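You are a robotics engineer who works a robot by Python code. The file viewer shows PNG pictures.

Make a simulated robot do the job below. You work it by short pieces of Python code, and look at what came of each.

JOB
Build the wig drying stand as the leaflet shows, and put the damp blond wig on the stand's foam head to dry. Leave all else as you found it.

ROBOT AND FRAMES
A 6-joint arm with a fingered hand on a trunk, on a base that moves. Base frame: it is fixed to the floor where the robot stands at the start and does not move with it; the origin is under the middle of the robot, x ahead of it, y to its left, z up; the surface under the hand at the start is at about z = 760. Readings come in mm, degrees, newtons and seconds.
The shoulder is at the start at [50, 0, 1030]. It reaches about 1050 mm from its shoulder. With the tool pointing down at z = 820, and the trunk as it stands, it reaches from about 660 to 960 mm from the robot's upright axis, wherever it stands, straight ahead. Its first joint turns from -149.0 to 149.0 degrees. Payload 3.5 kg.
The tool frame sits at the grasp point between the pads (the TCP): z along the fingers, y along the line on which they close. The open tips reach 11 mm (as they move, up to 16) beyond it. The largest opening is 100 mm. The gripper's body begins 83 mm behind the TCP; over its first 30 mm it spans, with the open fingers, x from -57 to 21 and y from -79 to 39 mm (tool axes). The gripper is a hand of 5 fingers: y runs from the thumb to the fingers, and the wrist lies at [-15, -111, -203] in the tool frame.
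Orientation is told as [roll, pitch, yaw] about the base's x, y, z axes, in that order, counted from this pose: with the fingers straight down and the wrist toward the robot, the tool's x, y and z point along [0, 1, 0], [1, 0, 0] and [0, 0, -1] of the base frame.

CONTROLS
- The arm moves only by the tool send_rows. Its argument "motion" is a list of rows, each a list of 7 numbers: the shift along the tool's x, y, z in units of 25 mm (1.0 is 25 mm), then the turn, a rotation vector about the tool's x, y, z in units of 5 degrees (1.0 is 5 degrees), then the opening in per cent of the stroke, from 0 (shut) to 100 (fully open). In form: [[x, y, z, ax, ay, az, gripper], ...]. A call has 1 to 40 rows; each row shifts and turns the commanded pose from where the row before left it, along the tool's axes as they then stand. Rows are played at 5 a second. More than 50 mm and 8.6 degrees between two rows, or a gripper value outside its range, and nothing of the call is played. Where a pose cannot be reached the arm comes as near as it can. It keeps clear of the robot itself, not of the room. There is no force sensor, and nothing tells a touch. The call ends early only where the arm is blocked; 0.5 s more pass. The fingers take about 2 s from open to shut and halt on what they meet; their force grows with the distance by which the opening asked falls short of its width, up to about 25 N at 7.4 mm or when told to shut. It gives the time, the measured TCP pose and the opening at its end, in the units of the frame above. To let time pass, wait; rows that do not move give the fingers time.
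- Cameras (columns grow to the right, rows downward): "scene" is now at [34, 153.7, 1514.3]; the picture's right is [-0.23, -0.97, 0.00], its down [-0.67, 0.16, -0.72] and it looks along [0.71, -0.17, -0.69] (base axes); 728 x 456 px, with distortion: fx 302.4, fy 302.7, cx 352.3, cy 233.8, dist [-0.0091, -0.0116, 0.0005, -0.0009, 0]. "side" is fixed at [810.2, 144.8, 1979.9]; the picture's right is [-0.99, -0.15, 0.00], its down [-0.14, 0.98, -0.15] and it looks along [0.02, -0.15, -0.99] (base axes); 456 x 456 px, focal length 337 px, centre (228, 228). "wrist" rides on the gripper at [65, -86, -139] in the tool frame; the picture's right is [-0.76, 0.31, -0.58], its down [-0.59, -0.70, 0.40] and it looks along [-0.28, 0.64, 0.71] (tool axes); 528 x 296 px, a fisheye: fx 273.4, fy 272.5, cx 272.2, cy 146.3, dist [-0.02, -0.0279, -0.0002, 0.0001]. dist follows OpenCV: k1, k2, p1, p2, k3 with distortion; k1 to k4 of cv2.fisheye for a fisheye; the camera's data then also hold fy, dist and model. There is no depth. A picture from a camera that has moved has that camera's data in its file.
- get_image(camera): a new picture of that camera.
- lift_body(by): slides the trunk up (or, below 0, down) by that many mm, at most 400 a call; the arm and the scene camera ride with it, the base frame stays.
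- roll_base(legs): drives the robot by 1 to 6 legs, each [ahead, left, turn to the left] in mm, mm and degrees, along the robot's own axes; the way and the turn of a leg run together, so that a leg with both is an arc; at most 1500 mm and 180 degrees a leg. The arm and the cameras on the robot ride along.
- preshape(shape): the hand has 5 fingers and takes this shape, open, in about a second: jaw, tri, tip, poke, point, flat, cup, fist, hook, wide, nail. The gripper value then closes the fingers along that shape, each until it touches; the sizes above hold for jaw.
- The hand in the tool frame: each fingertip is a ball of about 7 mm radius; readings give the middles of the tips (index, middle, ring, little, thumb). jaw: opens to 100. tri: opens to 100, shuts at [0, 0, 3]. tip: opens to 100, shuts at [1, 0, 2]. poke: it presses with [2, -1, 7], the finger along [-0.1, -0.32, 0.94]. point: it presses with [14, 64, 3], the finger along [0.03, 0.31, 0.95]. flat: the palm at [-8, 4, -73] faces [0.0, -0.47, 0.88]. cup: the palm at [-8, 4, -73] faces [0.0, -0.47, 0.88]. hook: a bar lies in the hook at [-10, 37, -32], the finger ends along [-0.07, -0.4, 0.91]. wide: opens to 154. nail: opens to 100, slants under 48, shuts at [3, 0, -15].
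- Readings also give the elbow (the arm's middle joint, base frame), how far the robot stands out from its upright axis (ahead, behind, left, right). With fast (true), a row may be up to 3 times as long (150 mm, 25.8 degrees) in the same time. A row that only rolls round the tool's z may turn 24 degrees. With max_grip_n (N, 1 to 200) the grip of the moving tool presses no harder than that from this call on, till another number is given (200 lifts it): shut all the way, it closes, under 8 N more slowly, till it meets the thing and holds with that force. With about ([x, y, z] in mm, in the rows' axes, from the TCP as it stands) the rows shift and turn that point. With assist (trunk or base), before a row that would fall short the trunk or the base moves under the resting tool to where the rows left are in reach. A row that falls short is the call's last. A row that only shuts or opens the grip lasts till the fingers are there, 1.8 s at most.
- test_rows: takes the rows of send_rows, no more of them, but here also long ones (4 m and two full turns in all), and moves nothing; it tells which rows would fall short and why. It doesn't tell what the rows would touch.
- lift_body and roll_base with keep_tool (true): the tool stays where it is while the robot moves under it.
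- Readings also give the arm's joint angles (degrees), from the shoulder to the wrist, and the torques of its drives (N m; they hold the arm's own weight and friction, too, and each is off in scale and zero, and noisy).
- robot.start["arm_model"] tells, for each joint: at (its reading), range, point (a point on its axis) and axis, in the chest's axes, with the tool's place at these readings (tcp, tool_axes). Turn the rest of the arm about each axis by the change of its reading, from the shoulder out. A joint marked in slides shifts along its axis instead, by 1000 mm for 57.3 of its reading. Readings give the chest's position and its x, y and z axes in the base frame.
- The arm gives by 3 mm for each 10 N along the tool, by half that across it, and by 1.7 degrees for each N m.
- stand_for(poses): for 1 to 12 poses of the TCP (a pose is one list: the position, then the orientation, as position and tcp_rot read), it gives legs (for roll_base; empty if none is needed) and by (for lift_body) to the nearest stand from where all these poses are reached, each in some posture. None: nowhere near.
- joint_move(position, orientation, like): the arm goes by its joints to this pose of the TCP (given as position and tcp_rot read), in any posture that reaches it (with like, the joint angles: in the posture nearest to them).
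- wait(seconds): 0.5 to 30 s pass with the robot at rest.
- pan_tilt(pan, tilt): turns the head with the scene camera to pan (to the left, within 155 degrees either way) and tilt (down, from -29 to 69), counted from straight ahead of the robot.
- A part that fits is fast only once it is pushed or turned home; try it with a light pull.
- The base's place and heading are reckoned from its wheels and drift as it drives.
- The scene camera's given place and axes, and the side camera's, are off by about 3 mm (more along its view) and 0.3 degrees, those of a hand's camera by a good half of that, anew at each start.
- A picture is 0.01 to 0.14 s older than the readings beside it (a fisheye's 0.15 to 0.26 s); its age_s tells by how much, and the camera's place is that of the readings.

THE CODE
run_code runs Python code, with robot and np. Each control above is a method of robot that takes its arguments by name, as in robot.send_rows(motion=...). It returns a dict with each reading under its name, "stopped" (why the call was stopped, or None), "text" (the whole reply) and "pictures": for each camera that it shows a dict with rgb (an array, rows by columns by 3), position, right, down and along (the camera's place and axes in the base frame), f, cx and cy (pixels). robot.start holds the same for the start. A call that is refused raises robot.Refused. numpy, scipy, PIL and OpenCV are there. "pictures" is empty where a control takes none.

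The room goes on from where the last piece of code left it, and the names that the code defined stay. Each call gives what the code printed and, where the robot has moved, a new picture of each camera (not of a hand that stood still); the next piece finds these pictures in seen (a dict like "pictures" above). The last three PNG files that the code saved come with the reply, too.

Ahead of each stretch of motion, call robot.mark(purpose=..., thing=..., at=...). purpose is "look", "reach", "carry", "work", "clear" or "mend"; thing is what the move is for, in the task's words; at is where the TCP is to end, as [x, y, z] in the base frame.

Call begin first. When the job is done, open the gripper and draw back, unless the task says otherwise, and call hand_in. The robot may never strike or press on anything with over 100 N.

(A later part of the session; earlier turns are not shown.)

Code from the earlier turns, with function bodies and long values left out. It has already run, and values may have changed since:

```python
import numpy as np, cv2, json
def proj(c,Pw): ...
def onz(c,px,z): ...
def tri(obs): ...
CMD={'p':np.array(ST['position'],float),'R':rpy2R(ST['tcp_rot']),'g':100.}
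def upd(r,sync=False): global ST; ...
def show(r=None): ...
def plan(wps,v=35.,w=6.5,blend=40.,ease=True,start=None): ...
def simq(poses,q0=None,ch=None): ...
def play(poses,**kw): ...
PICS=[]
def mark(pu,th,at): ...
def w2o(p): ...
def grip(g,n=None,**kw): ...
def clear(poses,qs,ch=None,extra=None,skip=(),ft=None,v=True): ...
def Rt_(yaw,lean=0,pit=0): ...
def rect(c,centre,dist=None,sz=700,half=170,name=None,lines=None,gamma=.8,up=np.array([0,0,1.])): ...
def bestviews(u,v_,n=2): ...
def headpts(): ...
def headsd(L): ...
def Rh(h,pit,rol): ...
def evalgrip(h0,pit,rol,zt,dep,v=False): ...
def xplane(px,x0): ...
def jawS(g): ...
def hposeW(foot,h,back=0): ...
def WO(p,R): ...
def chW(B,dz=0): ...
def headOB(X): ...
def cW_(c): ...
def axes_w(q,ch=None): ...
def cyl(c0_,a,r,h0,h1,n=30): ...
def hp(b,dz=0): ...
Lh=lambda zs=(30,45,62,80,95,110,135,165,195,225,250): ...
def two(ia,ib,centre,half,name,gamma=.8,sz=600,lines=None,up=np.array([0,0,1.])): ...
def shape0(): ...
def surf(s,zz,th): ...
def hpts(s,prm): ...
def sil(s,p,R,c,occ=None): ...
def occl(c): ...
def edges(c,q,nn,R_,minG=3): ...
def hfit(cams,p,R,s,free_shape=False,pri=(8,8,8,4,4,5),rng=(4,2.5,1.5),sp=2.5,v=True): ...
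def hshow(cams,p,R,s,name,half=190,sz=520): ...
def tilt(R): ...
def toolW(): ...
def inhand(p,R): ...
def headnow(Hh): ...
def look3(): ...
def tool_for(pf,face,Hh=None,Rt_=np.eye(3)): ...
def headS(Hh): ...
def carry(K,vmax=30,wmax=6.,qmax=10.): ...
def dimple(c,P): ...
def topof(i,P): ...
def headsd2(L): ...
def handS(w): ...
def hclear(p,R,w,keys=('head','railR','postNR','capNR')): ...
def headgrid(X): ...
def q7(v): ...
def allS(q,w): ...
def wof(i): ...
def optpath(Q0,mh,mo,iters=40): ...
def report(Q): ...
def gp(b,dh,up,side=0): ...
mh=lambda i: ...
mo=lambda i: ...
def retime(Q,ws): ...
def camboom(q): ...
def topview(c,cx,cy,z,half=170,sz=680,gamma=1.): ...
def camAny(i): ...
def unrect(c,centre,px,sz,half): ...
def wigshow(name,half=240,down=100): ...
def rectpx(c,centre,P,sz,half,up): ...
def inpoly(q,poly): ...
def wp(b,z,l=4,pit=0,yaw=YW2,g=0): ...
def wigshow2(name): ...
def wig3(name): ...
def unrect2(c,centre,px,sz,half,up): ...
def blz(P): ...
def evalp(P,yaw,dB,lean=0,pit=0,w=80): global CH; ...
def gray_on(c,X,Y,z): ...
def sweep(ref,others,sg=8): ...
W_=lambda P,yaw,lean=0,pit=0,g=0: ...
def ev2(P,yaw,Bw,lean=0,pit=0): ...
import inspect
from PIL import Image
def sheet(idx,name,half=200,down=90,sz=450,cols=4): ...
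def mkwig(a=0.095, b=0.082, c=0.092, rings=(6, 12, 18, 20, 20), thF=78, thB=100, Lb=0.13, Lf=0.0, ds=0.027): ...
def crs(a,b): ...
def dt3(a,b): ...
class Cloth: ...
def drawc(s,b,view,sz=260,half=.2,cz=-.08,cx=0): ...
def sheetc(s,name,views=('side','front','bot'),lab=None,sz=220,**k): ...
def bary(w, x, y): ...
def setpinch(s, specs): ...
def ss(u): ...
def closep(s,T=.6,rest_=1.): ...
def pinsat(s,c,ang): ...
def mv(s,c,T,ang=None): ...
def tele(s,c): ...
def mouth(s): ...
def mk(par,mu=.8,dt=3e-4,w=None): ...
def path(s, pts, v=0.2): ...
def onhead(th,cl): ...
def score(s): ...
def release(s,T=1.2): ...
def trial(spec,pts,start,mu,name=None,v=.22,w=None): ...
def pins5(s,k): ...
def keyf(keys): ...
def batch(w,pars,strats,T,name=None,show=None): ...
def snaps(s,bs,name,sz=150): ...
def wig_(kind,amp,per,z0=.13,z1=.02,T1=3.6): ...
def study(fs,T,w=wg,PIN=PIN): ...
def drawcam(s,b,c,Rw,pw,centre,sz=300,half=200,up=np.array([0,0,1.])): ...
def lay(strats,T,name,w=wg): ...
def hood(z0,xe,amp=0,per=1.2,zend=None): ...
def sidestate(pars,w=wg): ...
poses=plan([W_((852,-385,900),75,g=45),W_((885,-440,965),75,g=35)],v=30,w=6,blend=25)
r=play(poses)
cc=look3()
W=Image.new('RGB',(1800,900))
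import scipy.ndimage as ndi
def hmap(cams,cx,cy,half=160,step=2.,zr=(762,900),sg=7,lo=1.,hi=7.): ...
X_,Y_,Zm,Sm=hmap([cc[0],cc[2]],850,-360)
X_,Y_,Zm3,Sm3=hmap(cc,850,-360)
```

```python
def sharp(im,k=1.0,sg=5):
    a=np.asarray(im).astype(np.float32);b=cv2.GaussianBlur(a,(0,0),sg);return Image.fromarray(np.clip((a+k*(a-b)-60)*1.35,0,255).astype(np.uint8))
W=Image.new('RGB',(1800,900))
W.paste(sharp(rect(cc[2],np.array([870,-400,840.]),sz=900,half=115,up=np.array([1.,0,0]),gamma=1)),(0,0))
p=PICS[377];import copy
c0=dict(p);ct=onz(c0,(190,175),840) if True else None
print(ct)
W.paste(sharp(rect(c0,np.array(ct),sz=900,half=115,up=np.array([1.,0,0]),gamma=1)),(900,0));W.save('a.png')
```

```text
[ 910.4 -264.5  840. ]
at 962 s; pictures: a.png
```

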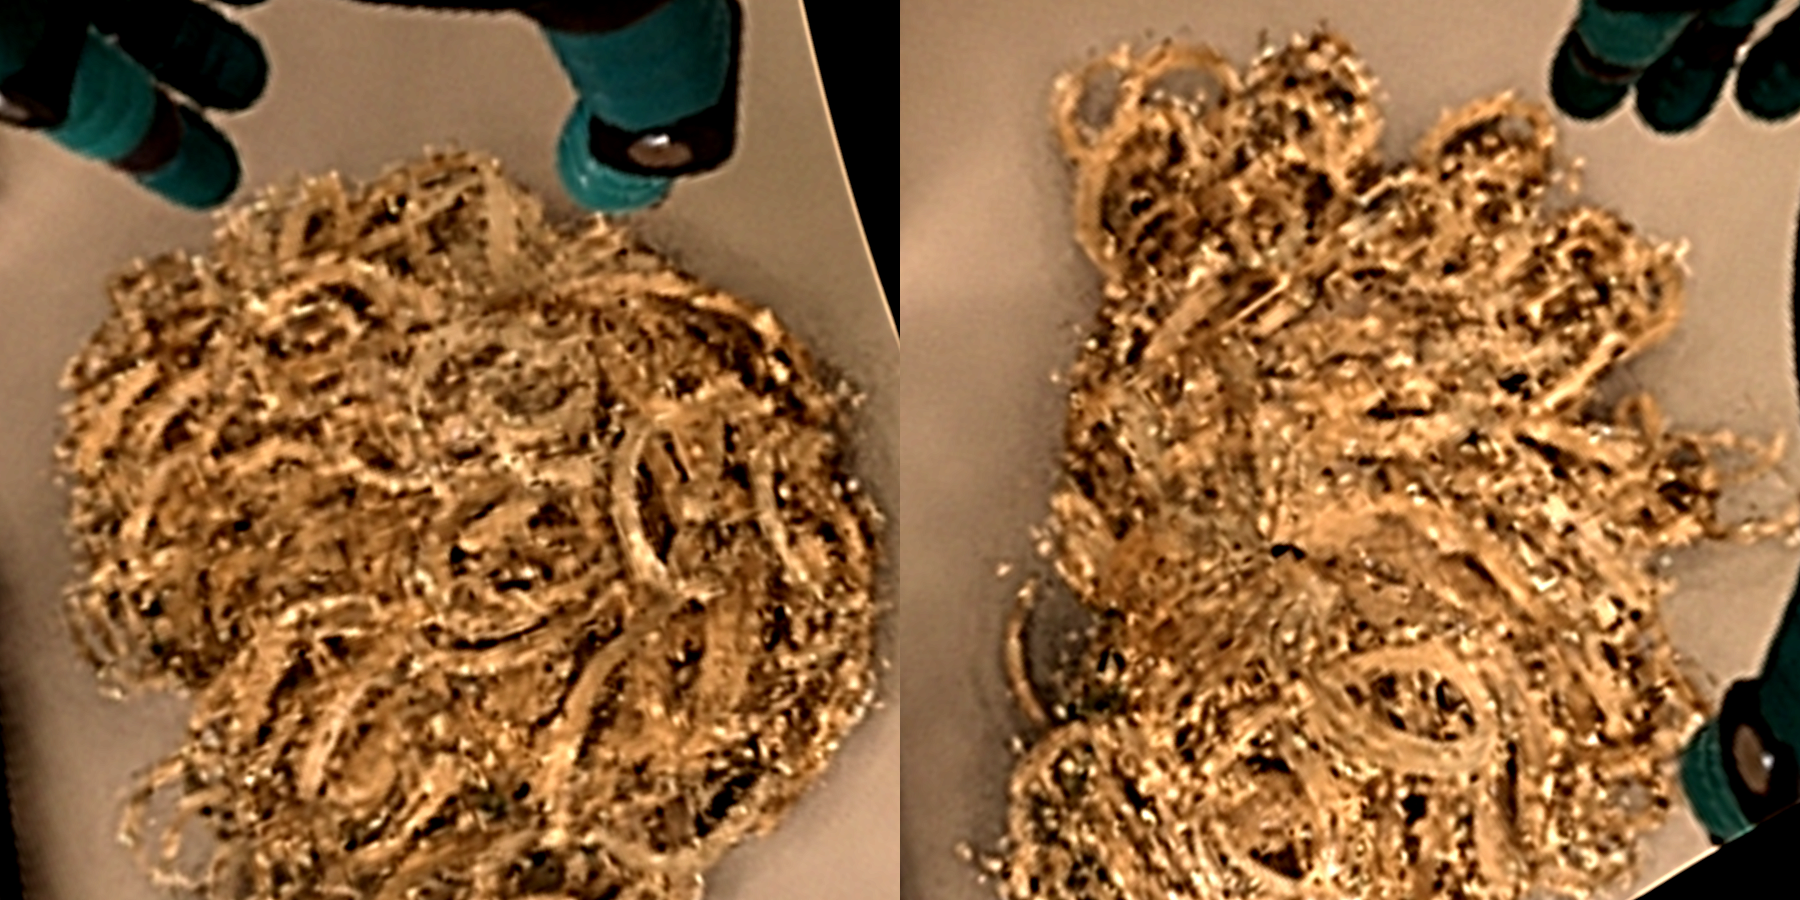

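```python
def camview(P,yaw,lean=0,pit=0):
    R=Rt_(yaw,lean,pit);o=np.array(P,float)+R@[65,-86,-139]
    return dict(cc[2],position=o,right=R@np.array([-.76,.31,-.58]),down=R@np.array([-.59,-.70,.40]),along=R@np.array([-.28,.64,.71]))
for P,y,le,pi_ in [((925,-430,950),-25,0,-25),((925,-430,950),-25,0,-40),((930,-430,930),-25,0,-40),((915,-420,810),-25,0,-25),((915,-420,810),-25,0,-40),((915,-420,810),-25,0,-55),((930,-430,930),-25,20,-35)]:
    c=camview(P,y,le,pi_);print(P,y,le,pi_,evalp(P,y,(0,0),le,pi_),np.round(c['position']),np.round(proj(c,np.array([[915,-420,820.],[850,-360,820],[950,-450,770]]))).tolist())
```

```text
(925, -430, 950) -25 0 -25 ([-17, 88, 0, 10, -8, -79, 43], 36, 154, {}) [ 935. -363. 1112.] [[211.0, 193.0], [149.0, 242.0], [231.0, 166.0]]
(925, -430, 950) -25 0 -40 ([-14, 87, 0, 12, 2, -90, 39], 25, 146, {}) [ 974. -381. 1112.] [[228.0, 167.0], [166.0, 211.0], [254.0, 137.0]]
(930, -430, 930) -25 0 -40 ([-14, 86, 0, 13, 2, -88, 39], 27, 147, {}) [ 979. -381. 1092.] [[229.0, 176.0], [164.0, 222.0], [256.0, 142.0]]
(915, -420, 810) -25 0 -25 ([-18, 75, 0, 11, -9, -67, 46], 37, 160, {}) [ 925. -353.  972.] [[271.0, 201.0], [161.0, 291.0], [287.0, 156.0]]
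(915, -420, 810) -25 0 -40 ([-15, 76, 0, 13, 2, -78, 40], 37, 152, {}) [ 964. -371.  972.] [[269.0, 204.0], [160.0, 277.0], [300.0, 146.0]]
(915, -420, 810) -25 0 -55 ([-12, 75, 0, 16, 11, -90, 36], 25, 144, {}) [1001. -388.  960.] [[266.0, 207.0], [164.0, 260.0], [313.0, 139.0]]
(930, -430, 930) -25 20 -35 ([-10, 84, 0, 9, 16, -71, 32], 44, 151, {}) [ 941. -429. 1106.] [[254.0, 205.0], [189.0, 250.0], [285.0, 178.0]]
at 962 s; pictures: none, as the robot has not moved
```

```python
poses=plan([W_((935,-440,940),-25,0,-35,g=30)],v=30,w=7.5)
qs,er=simq(poses);print(len(poses),er.max(),min(camboom(q) for q in qs));clear(poses,qs)
mark('reach','wig, at its crown',w2o(np.array([915,-420,820.])))
r=play(poses)
cc1=cc;cc=look3()
W=Image.new('RGB',(1800,900))
W.paste(sharp(topview(cc[2],870,-380,825,half=140,sz=900),.6),(0,0));W.paste(sharp(topview(cc1[2],870,-380,825,half=140,sz=900),.6),(900,0));W.save('a.png')
```

```text
16 6.301044904334944e-13 89
clear {}
t 965.9 stop None pos [ 957.5 -388.   940.5] rot [-0.1, 35.3, -20.6] w 47.6 | err [0.1 0.5 0.5] [0.  0.3 0. ] q [-13.9, 86.7, 0.0, 12.0, -1.1, -85.4, 39.0] base [274.1, -633.7, 4.3] chz 1208.7
at 966 s; pictures: scene, wrist, side, a.png
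```

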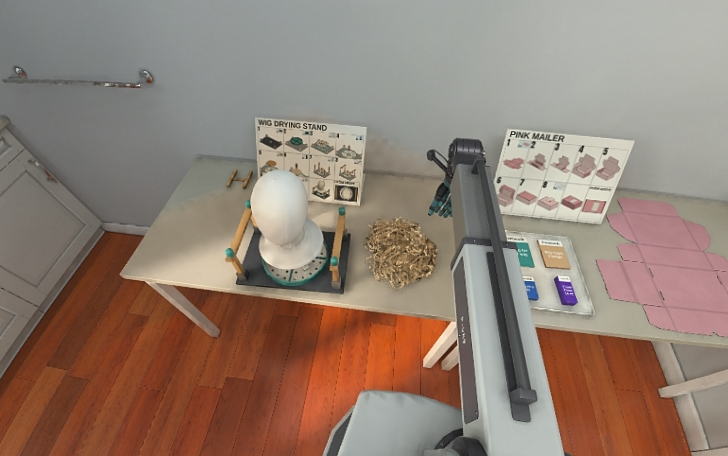

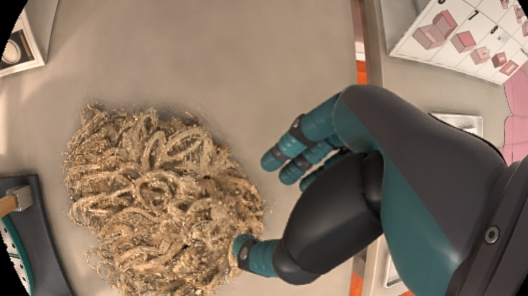

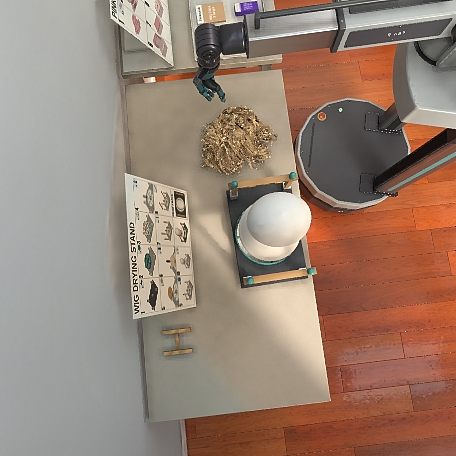

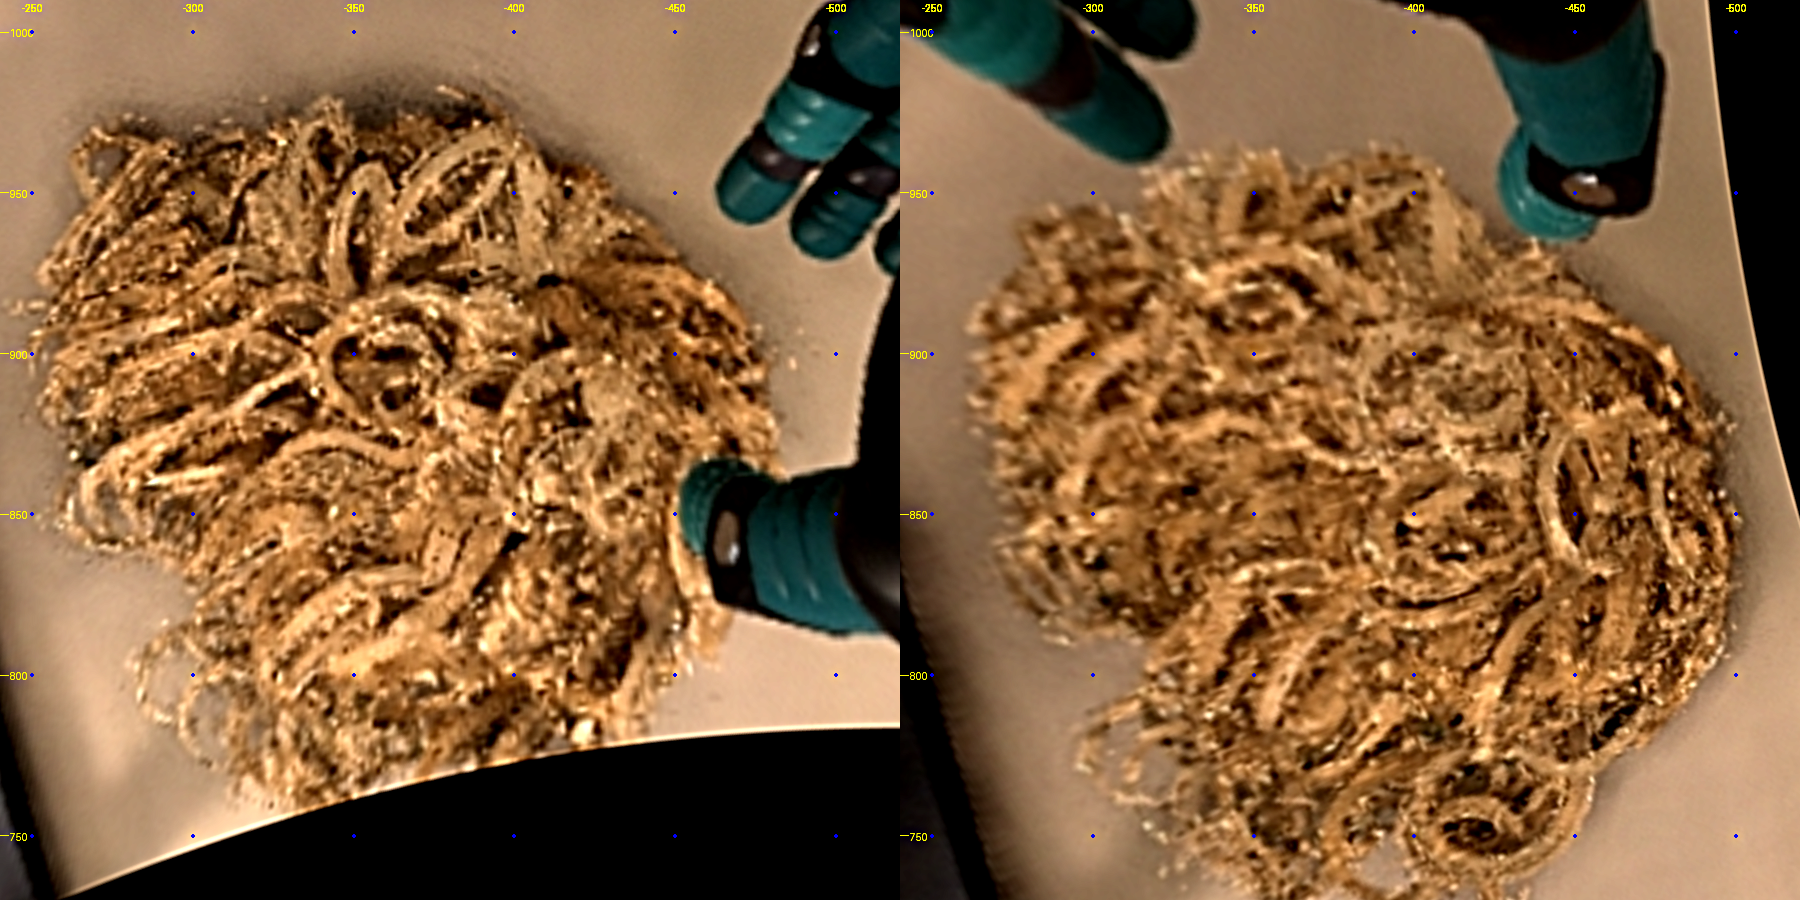

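```python
r=robot.preshape(shape='tri');upd(r);CMD['g']=100;show(r);print(r['fingertips'])
poses=plan([W_((950,-445,880),-20,0,-35,g=38)],v=20,w=7.5)
r=play(poses);print(r['fingertips'])
cc2=cc;cc=look3()
W=Image.new('RGB',(1800,900))
W.paste(sharp(topview(cc[2],910,-410,815,half=80,sz=900),.6),(0,0));W.paste(sharp(topview(cc2[2],910,-410,815,half=80,sz=900),.6),(900,0));W.save('a.png')
```

```text
t 966.8 stop None pos [ 957.5 -388.   940.6] rot [0.0, 35.2, -20.3] w 99.4 | err [0.1 0.5 0.6] [0.1 0.2 0.3] q [-13.9, 86.8, 0.0, 12.0, -1.1, -85.4, 38.9] base [274.1, -633.7, 4.3] chz 1208.7
[[9.4, 53.8, 0.6], [-9.4, 56.9, 4.3], [-24.4, -14.9, -36.6], [-34.0, -13.9, -42.8], [0.0, -56.5, 2.3]]
t 968.3 stop None pos [ 971.8 -390.1  880.6] rot [0.0, 35.1, -15.5] w 48.2 | err [-0.9  2.2  0.6] [0.  0.1 0.1] q [-13.4, 82.0, 0.0, 13.2, -1.0, -80.4, 33.6] base [274.1, -633.7, 4.3] chz 1208.7
[[8.9, 26.8, 3.5], [-9.8, 28.6, 3.3], [-24.2, -16.3, -41.3], [-33.8, -16.2, -48.5], [-0.3, -32.1, 2.6]]
at 968 s; pictures: scene, wrist, side, a.png
```

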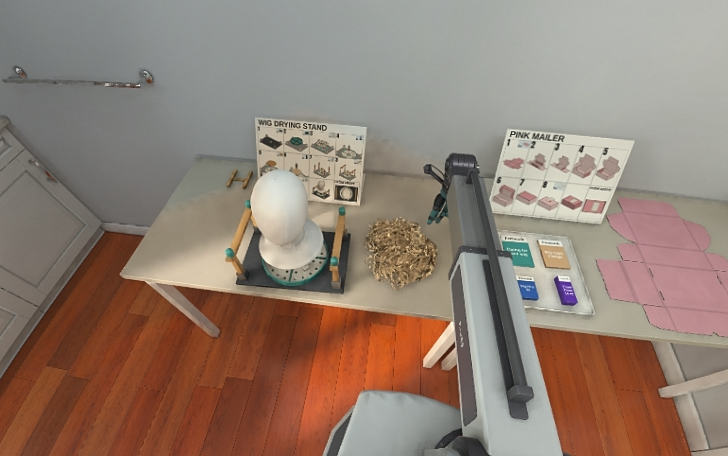

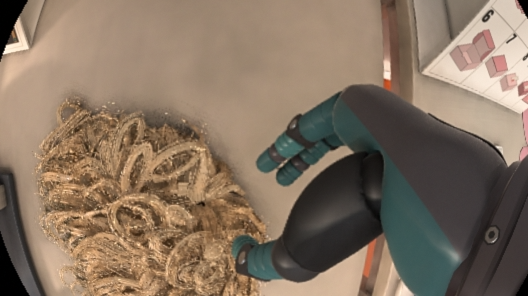

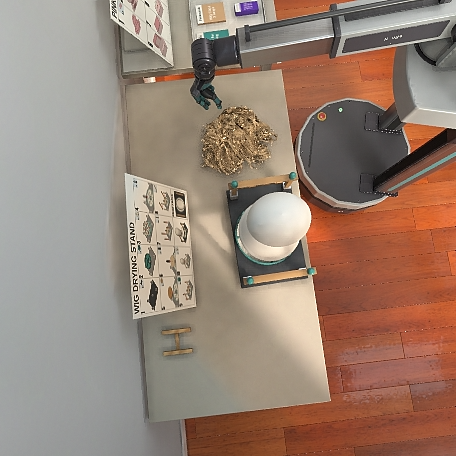

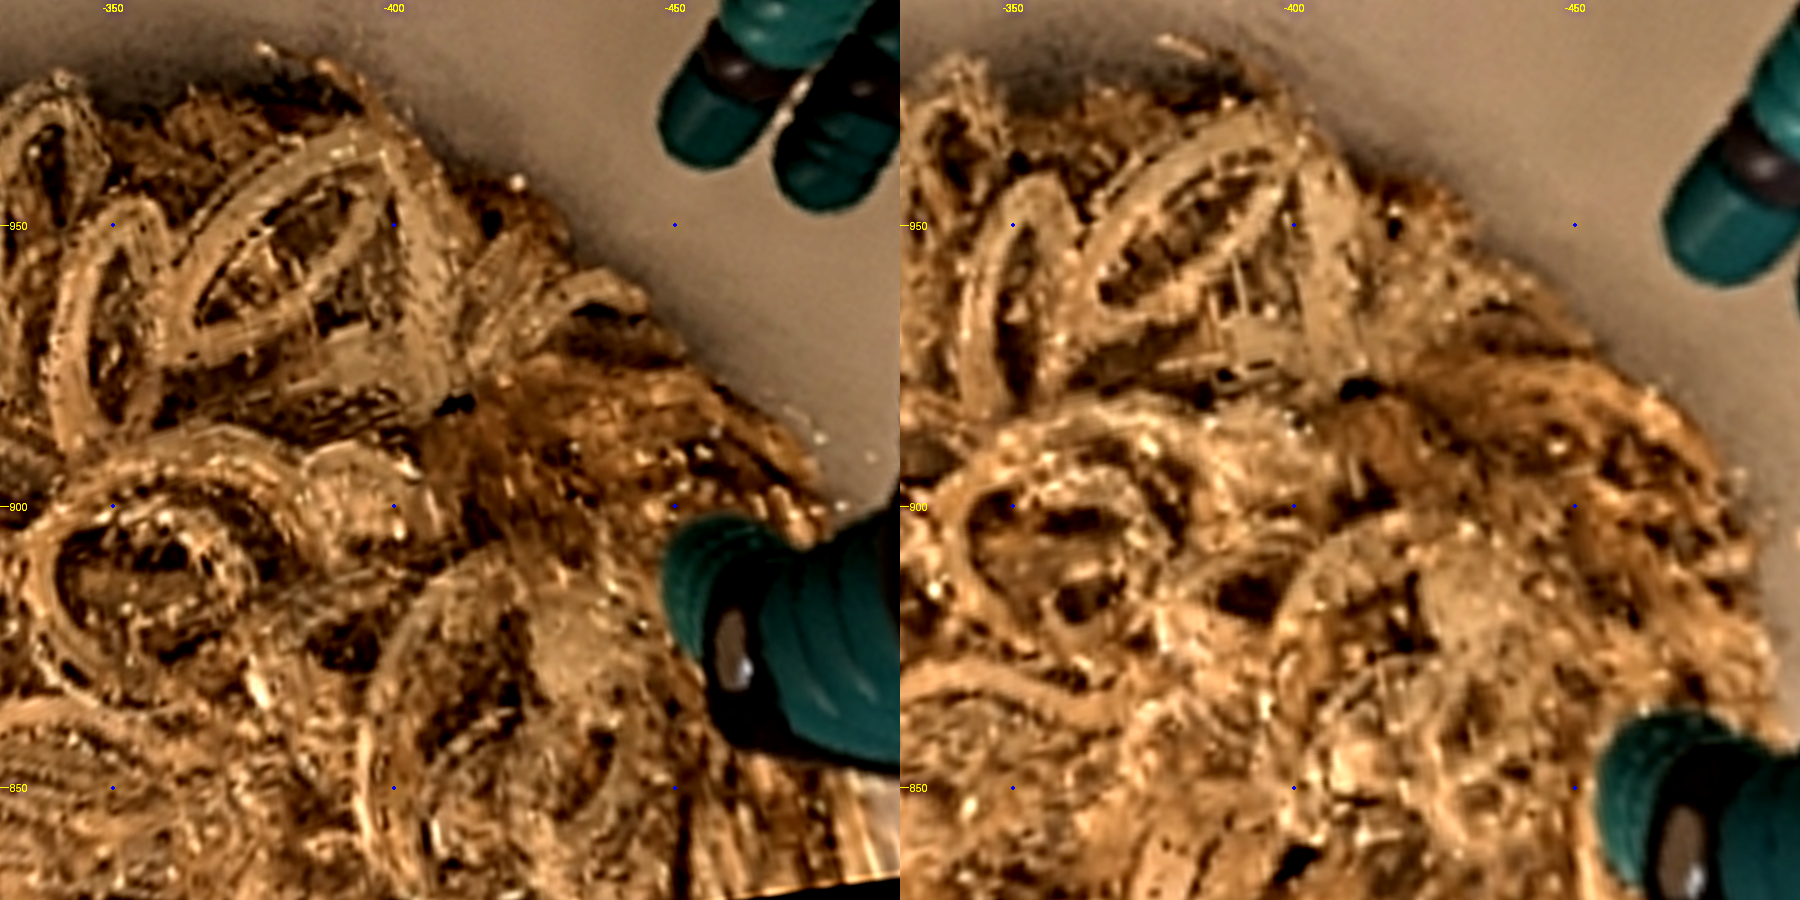

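```python
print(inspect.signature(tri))
def tv(c,u,v,cx,cy,z,half,sz=900):
    return np.array([cx+half-v/(sz-1)*2*half,cy+half-u/(sz-1)*2*half,z])
def rays(L):
    A=np.zeros((3,3));b=np.zeros(3)
    for c,P in L:
        o=np.array(c['position']);d=P-o;d/=np.linalg.norm(d);M=np.eye(3)-np.outer(d,d);A+=M;b+=M@o
    x=np.linalg.solve(A,b);res=[np.linalg.norm(np.cross(x-c['position'],(P-c['position'])/np.linalg.norm(P-c['position']))) for c,P in L];return np.round(x,1),np.round(res,1)
print('whorl',rays([(cc[2],tv(0,455,403,910,-410,815,80)),(cc2[2],tv(0,458,388,910,-410,815,80))]))
W=Image.new('RGB',(1800,1200))
for j,z in enumerate((815,840)):
    for i,c in enumerate((cc[2],cc2[2],cc1[2])):W.paste(sharp(topview(c,910,-410,z,half=70,sz=600),.6),(600*i,600*j))
W.save('a.png')
```

```text
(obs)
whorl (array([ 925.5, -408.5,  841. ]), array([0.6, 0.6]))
at 968 s; pictures: a.png
```

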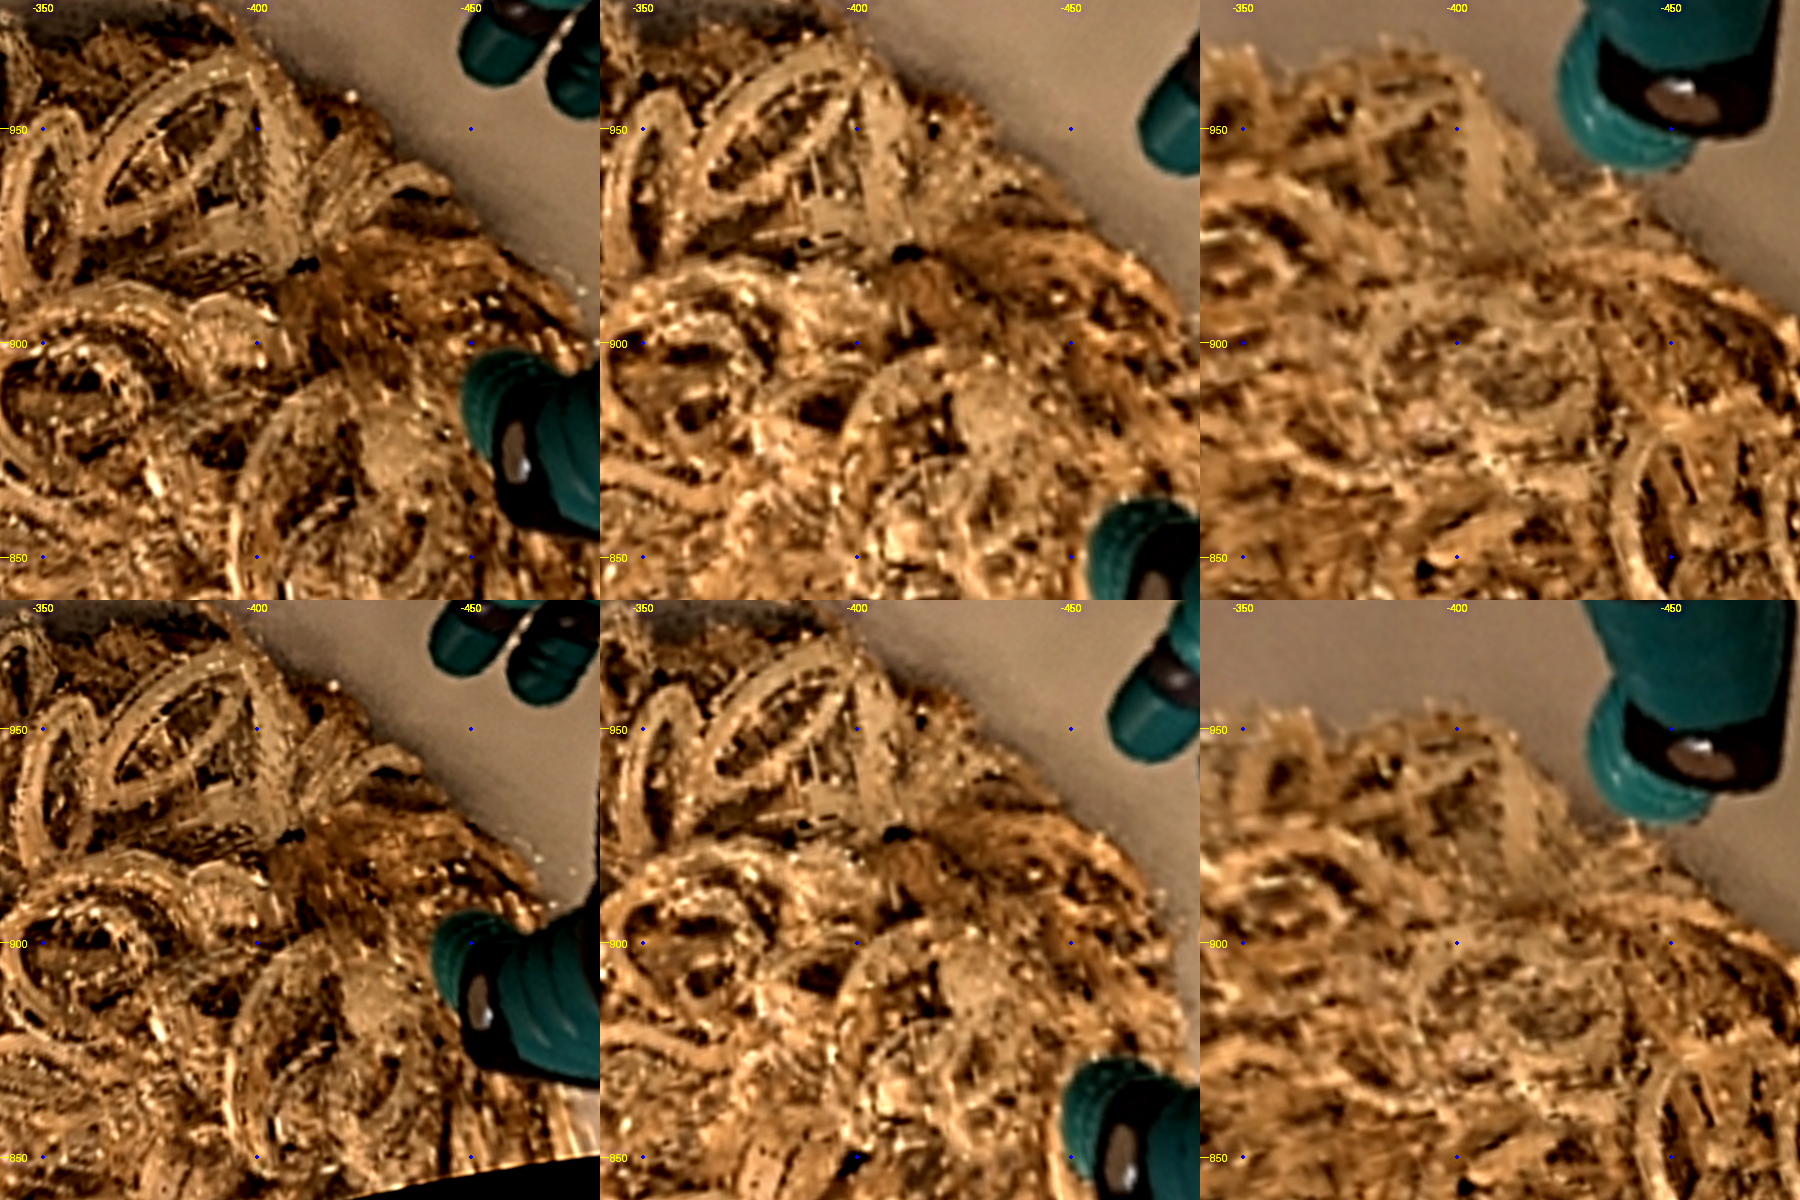

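```python
Pg=np.array([898,-422,797.]);zt=Rt_(-28,0,-33)[:,2];print(zt)
poses=plan([W_(Pg-45*zt,-28,0,-33,g=38),W_(Pg,-28,0,-33,g=38)],v=14,w=5,blend=15)
qs,er=simq(poses);print(len(poses),er.max());clear(poses,qs)
r=play(poses);print(r['fingertips'])
cc3=cc;cc=look3()
def wv(name,P,half=90):
    W=Image.new('RGB',(1800,750));W.paste(Image.fromarray(cc[2]['rgb'][40:296,90:390]).resize((879,750),Image.BICUBIC),(0,0));W.paste(rect(cc[1],np.array(P,float),sz=450,half=170,up=np.array([1.,0,0])),(890,0));W.paste(rect(cc[0],np.array(P,float),sz=450,half=170),(1345,0));W.save(name)
wv('a.png',Pg)
```

```text
[-0.5  0.3 -0.8]
9 1.5838460656151387e-12
clear {'table': (12, 8, 12)}
t 970.8 stop None pos [ 917.7 -371.5  797.7] rot [-0.2, 33.3, -23.7] w 37.2 | err [-1.4  1.9  0.7] [-0.   0.3 -0. ] q [-16.8, 74.4, 0.0, 11.1, -2.8, -71.9, 45.7] base [274.1, -633.7, 4.3] chz 1208.7
[[8.2, 26.0, 3.5], [-9.1, 26.1, 4.2], [-23.4, -17.3, -40.6], [-33.3, -16.1, -48.9], [-0.3, -27.4, 3.3]]
at 971 s; pictures: scene, wrist, side, a.png
```

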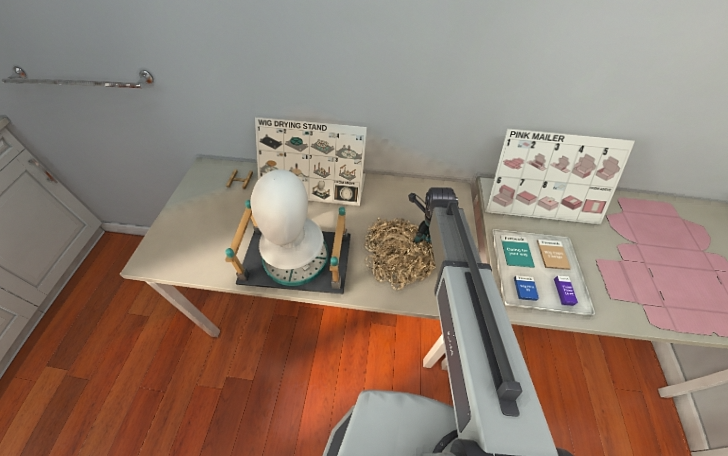

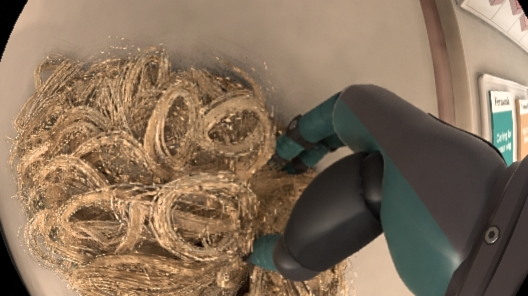

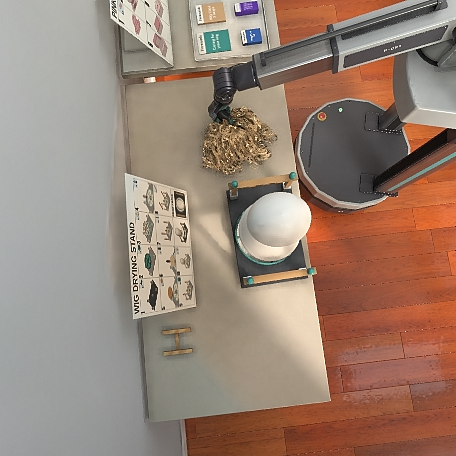

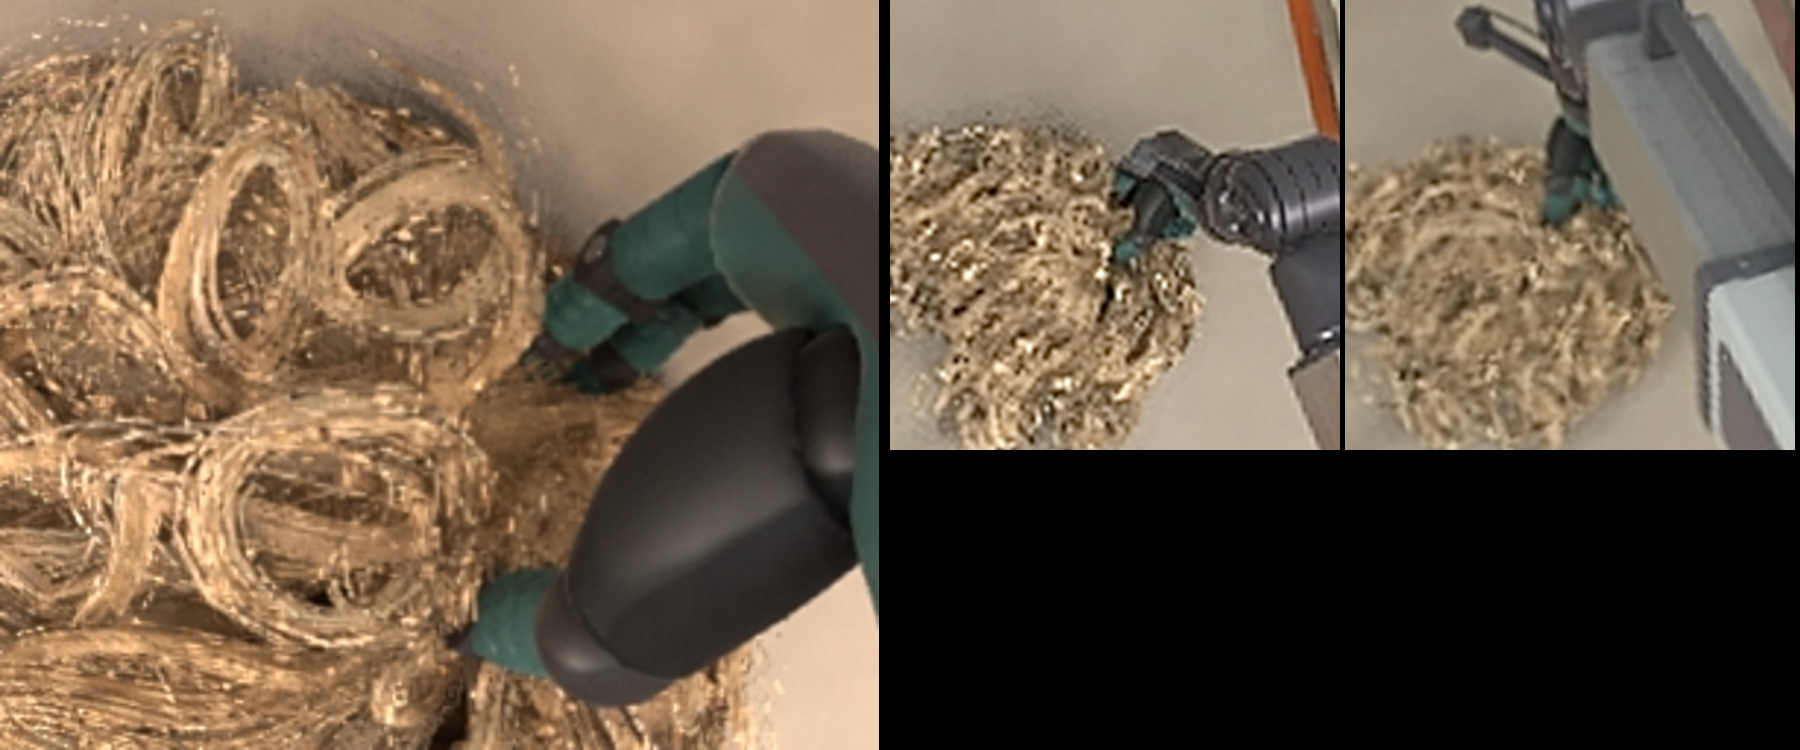

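```python
r=grip(0,14);r=robot.wait(seconds=1.5);upd(r);print(r['gripper_width'],r['fingertips'])
cc=look3();wv('a.png',Pg)
```

```text
t 971.5 stop None pos [ 918.1 -371.9  797.9] rot [-0.2, 33.3, -23.7] w 22.6 | err [-1.   1.5  0.9] [-0.   0.3 -0. ] q [-16.7, 74.4, 0.0, 11.1, -2.8, -71.9, 45.7] base [274.1, -633.7, 4.3] chz 1208.7
tips [[7.8, 18.1, 3.6], [-9.3, 18.6, 3.8], [-23.4, -17.3, -40.6], [-33.3, -16.1, -48.9], [-0.3, -20.8, 2.8]]
0.0 [[8.7, 10.2, 3.3], [-8.2, -1.1, 3.9], [-23.7, -18.3, -44.1], [-32.6, -17.4, -51.5], [2.6, 1.3, 0.8]]
at 973 s; pictures: scene, wrist, side, a.png
```

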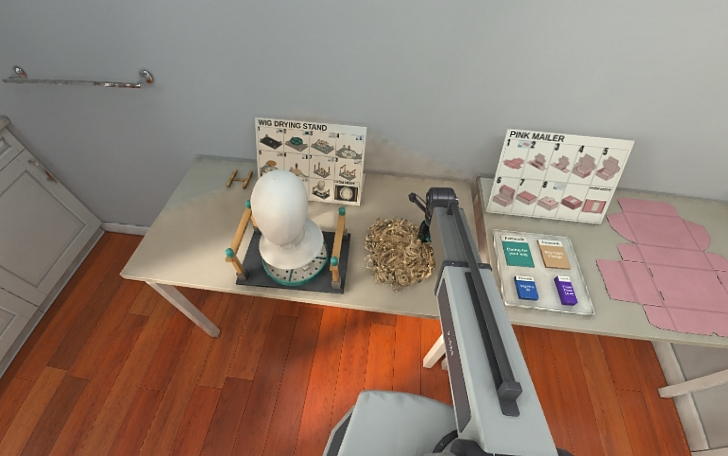

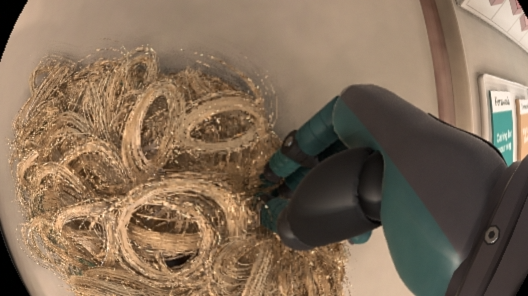

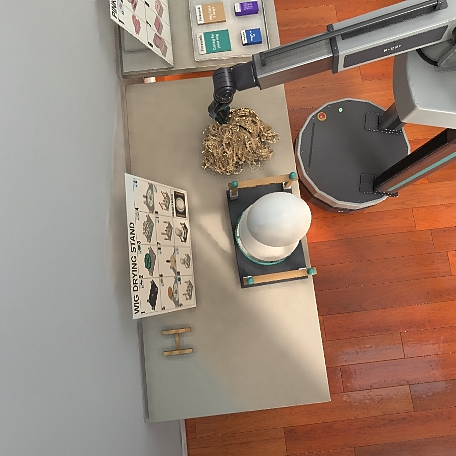

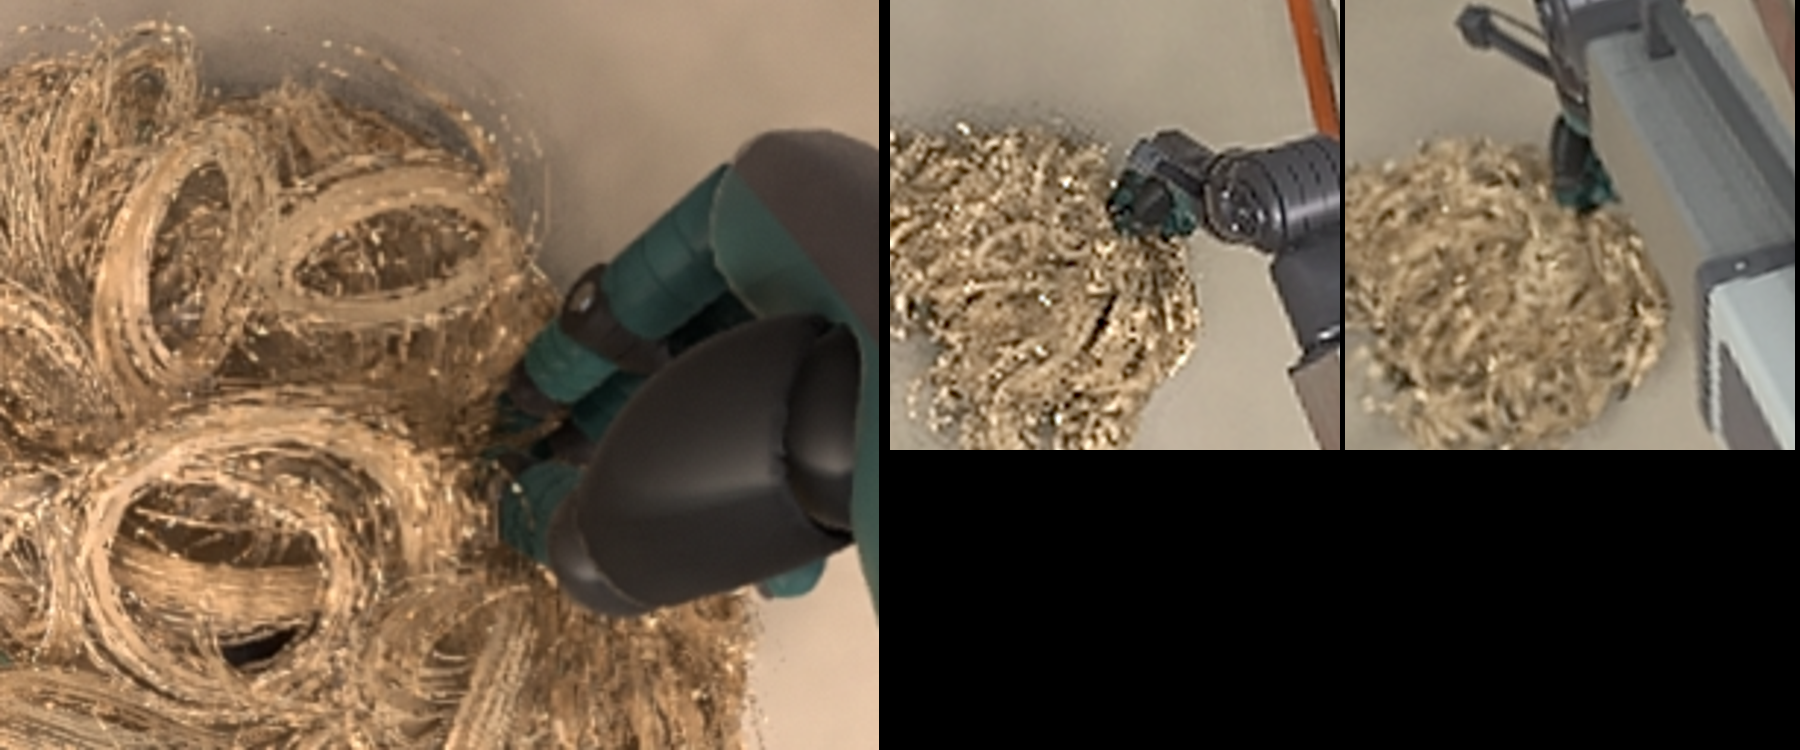

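```python
mark('mend','wig: pinch the crown again',w2o(np.array([905,-425,785.])))
poses=plan([W_((915,-431,845),-28,0,-20,g=50)],v=14,w=5)
r=play(poses);print(r['fingertips'])
cc4=cc;cc=look3()
W=Image.new('RGB',(1800,900))
W.paste(sharp(topview(cc[2],910,-410,815,half=80,sz=900),.6),(0,0));W.paste(sharp(topview(cc3[2],910,-410,815,half=80,sz=900),.6),(900,0));W.save('a.png')
```

```text
t 974.9 stop None pos [ 933.7 -380.2  844.6] rot [0.1, 20.2, -23.6] w 44.2 | err [-3.1  0.9 -0.4] [ 0.2  0.1 -0.1] q [-18.8, 77.8, 0.0, 9.1, -13.1, -66.7, 51.0] base [274.1, -633.7, 4.3] chz 1208.7
[[9.6, 30.6, 3.8], [-9.3, 29.6, 4.1], [-23.0, -16.1, -40.9], [-33.1, -16.1, -49.2], [0.1, -30.4, 2.7]]
at 975 s; pictures: scene, wrist, side, a.png
```

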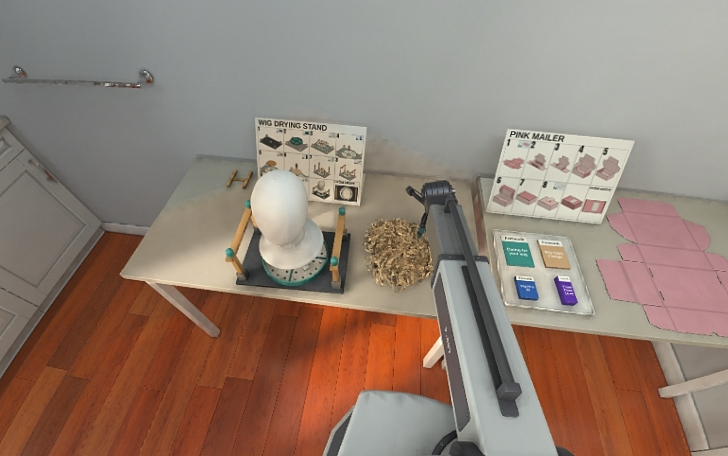

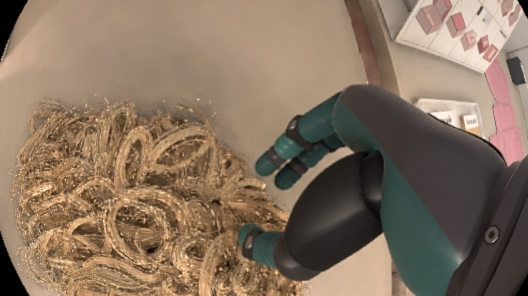

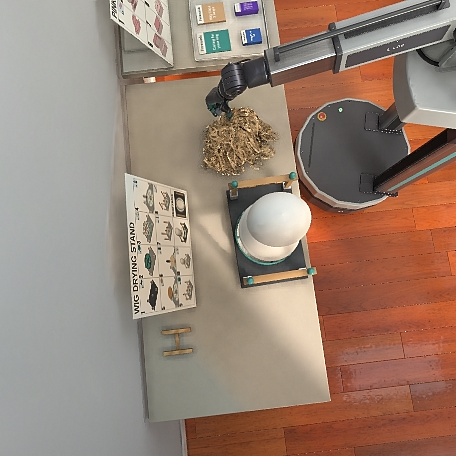

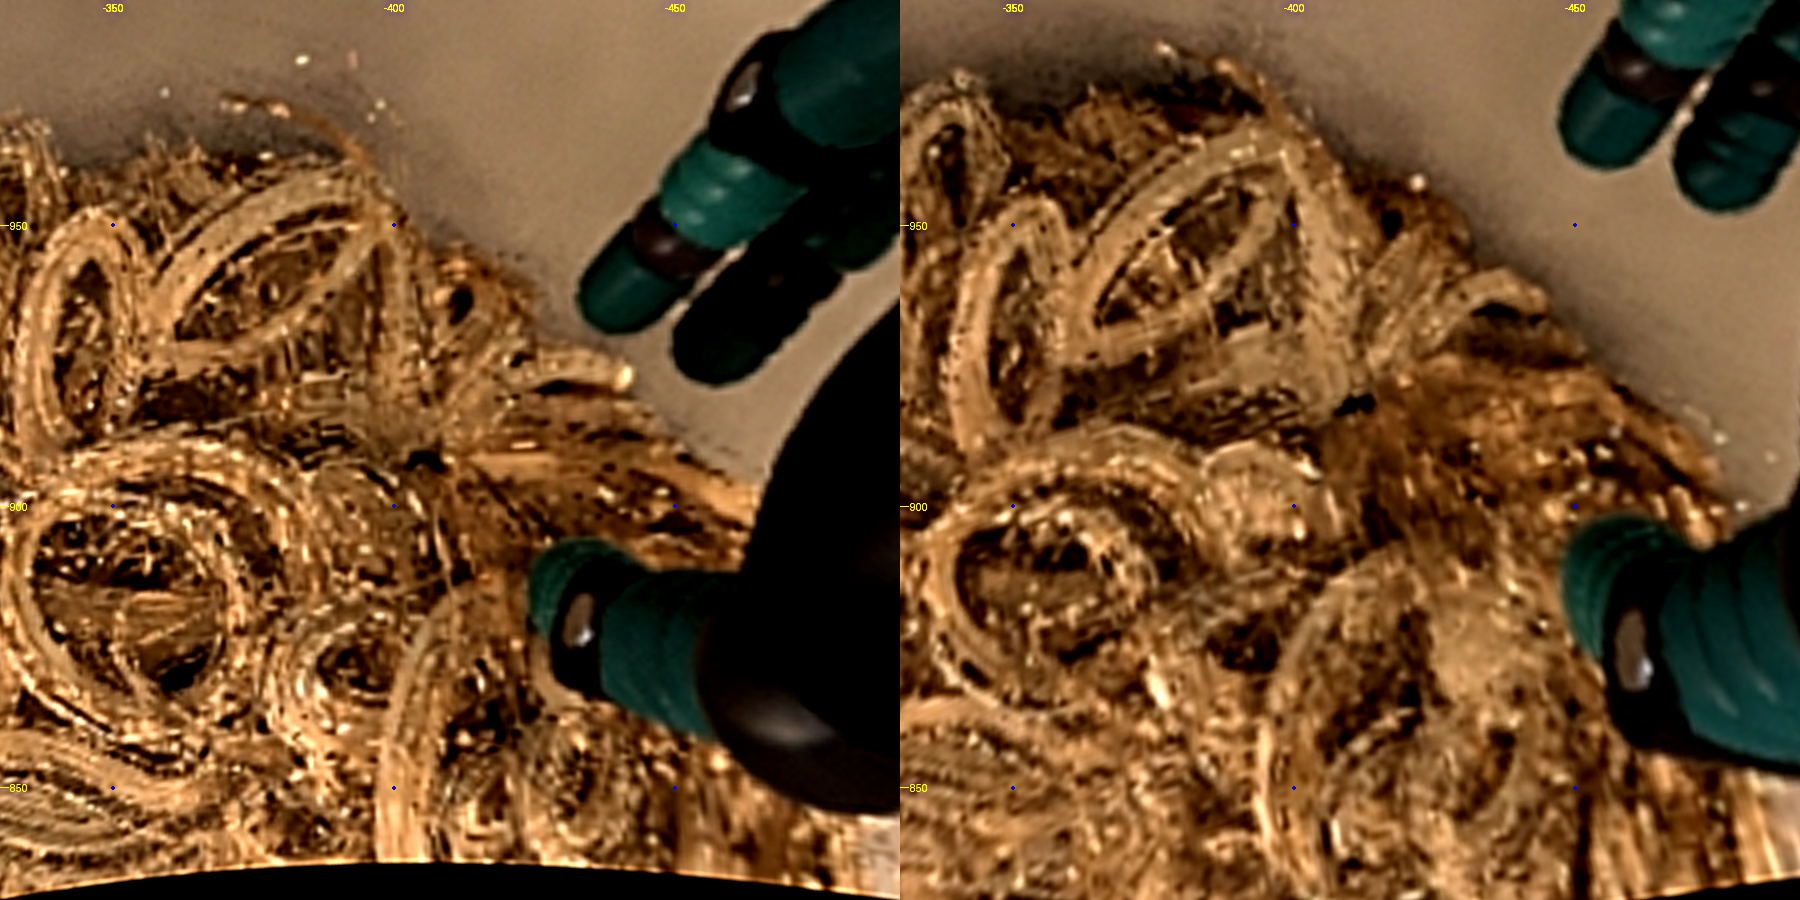

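```python
Pg=np.array([899,-421,784.])
poses=plan([W_((903,-423,828),-28,0,-6,g=47),W_(Pg,-28,0,-5,g=47)],v=12,w=5,blend=12)
qs,er=simq(poses);print(len(poses),er.max());clear(poses,qs)
r=play(poses);print(r['fingertips'])
cc=look3();wv('a.png',Pg)
```

```text
8 5.60085390588431e-12
clear {'table': (10, 7, 12)}
t 976.9 stop None pos [ 918.3 -372.   783.3] rot [-0.3, 5.2, -23.6] w 49.5 | err [-1.7  0.3 -0.7] [-0.2  0.3 -0. ] q [-24.6, 69.7, 0.0, 7.8, -31.4, -53.7, 67.9] base [274.1, -633.7, 4.3] chz 1208.7
[[9.6, 30.6, 3.8], [-9.3, 31.2, 4.3], [-23.0, -16.1, -40.9], [-33.1, -16.1, -49.2], [0.5, -30.7, 2.5]]
at 977 s; pictures: scene, wrist, side, a.png
```

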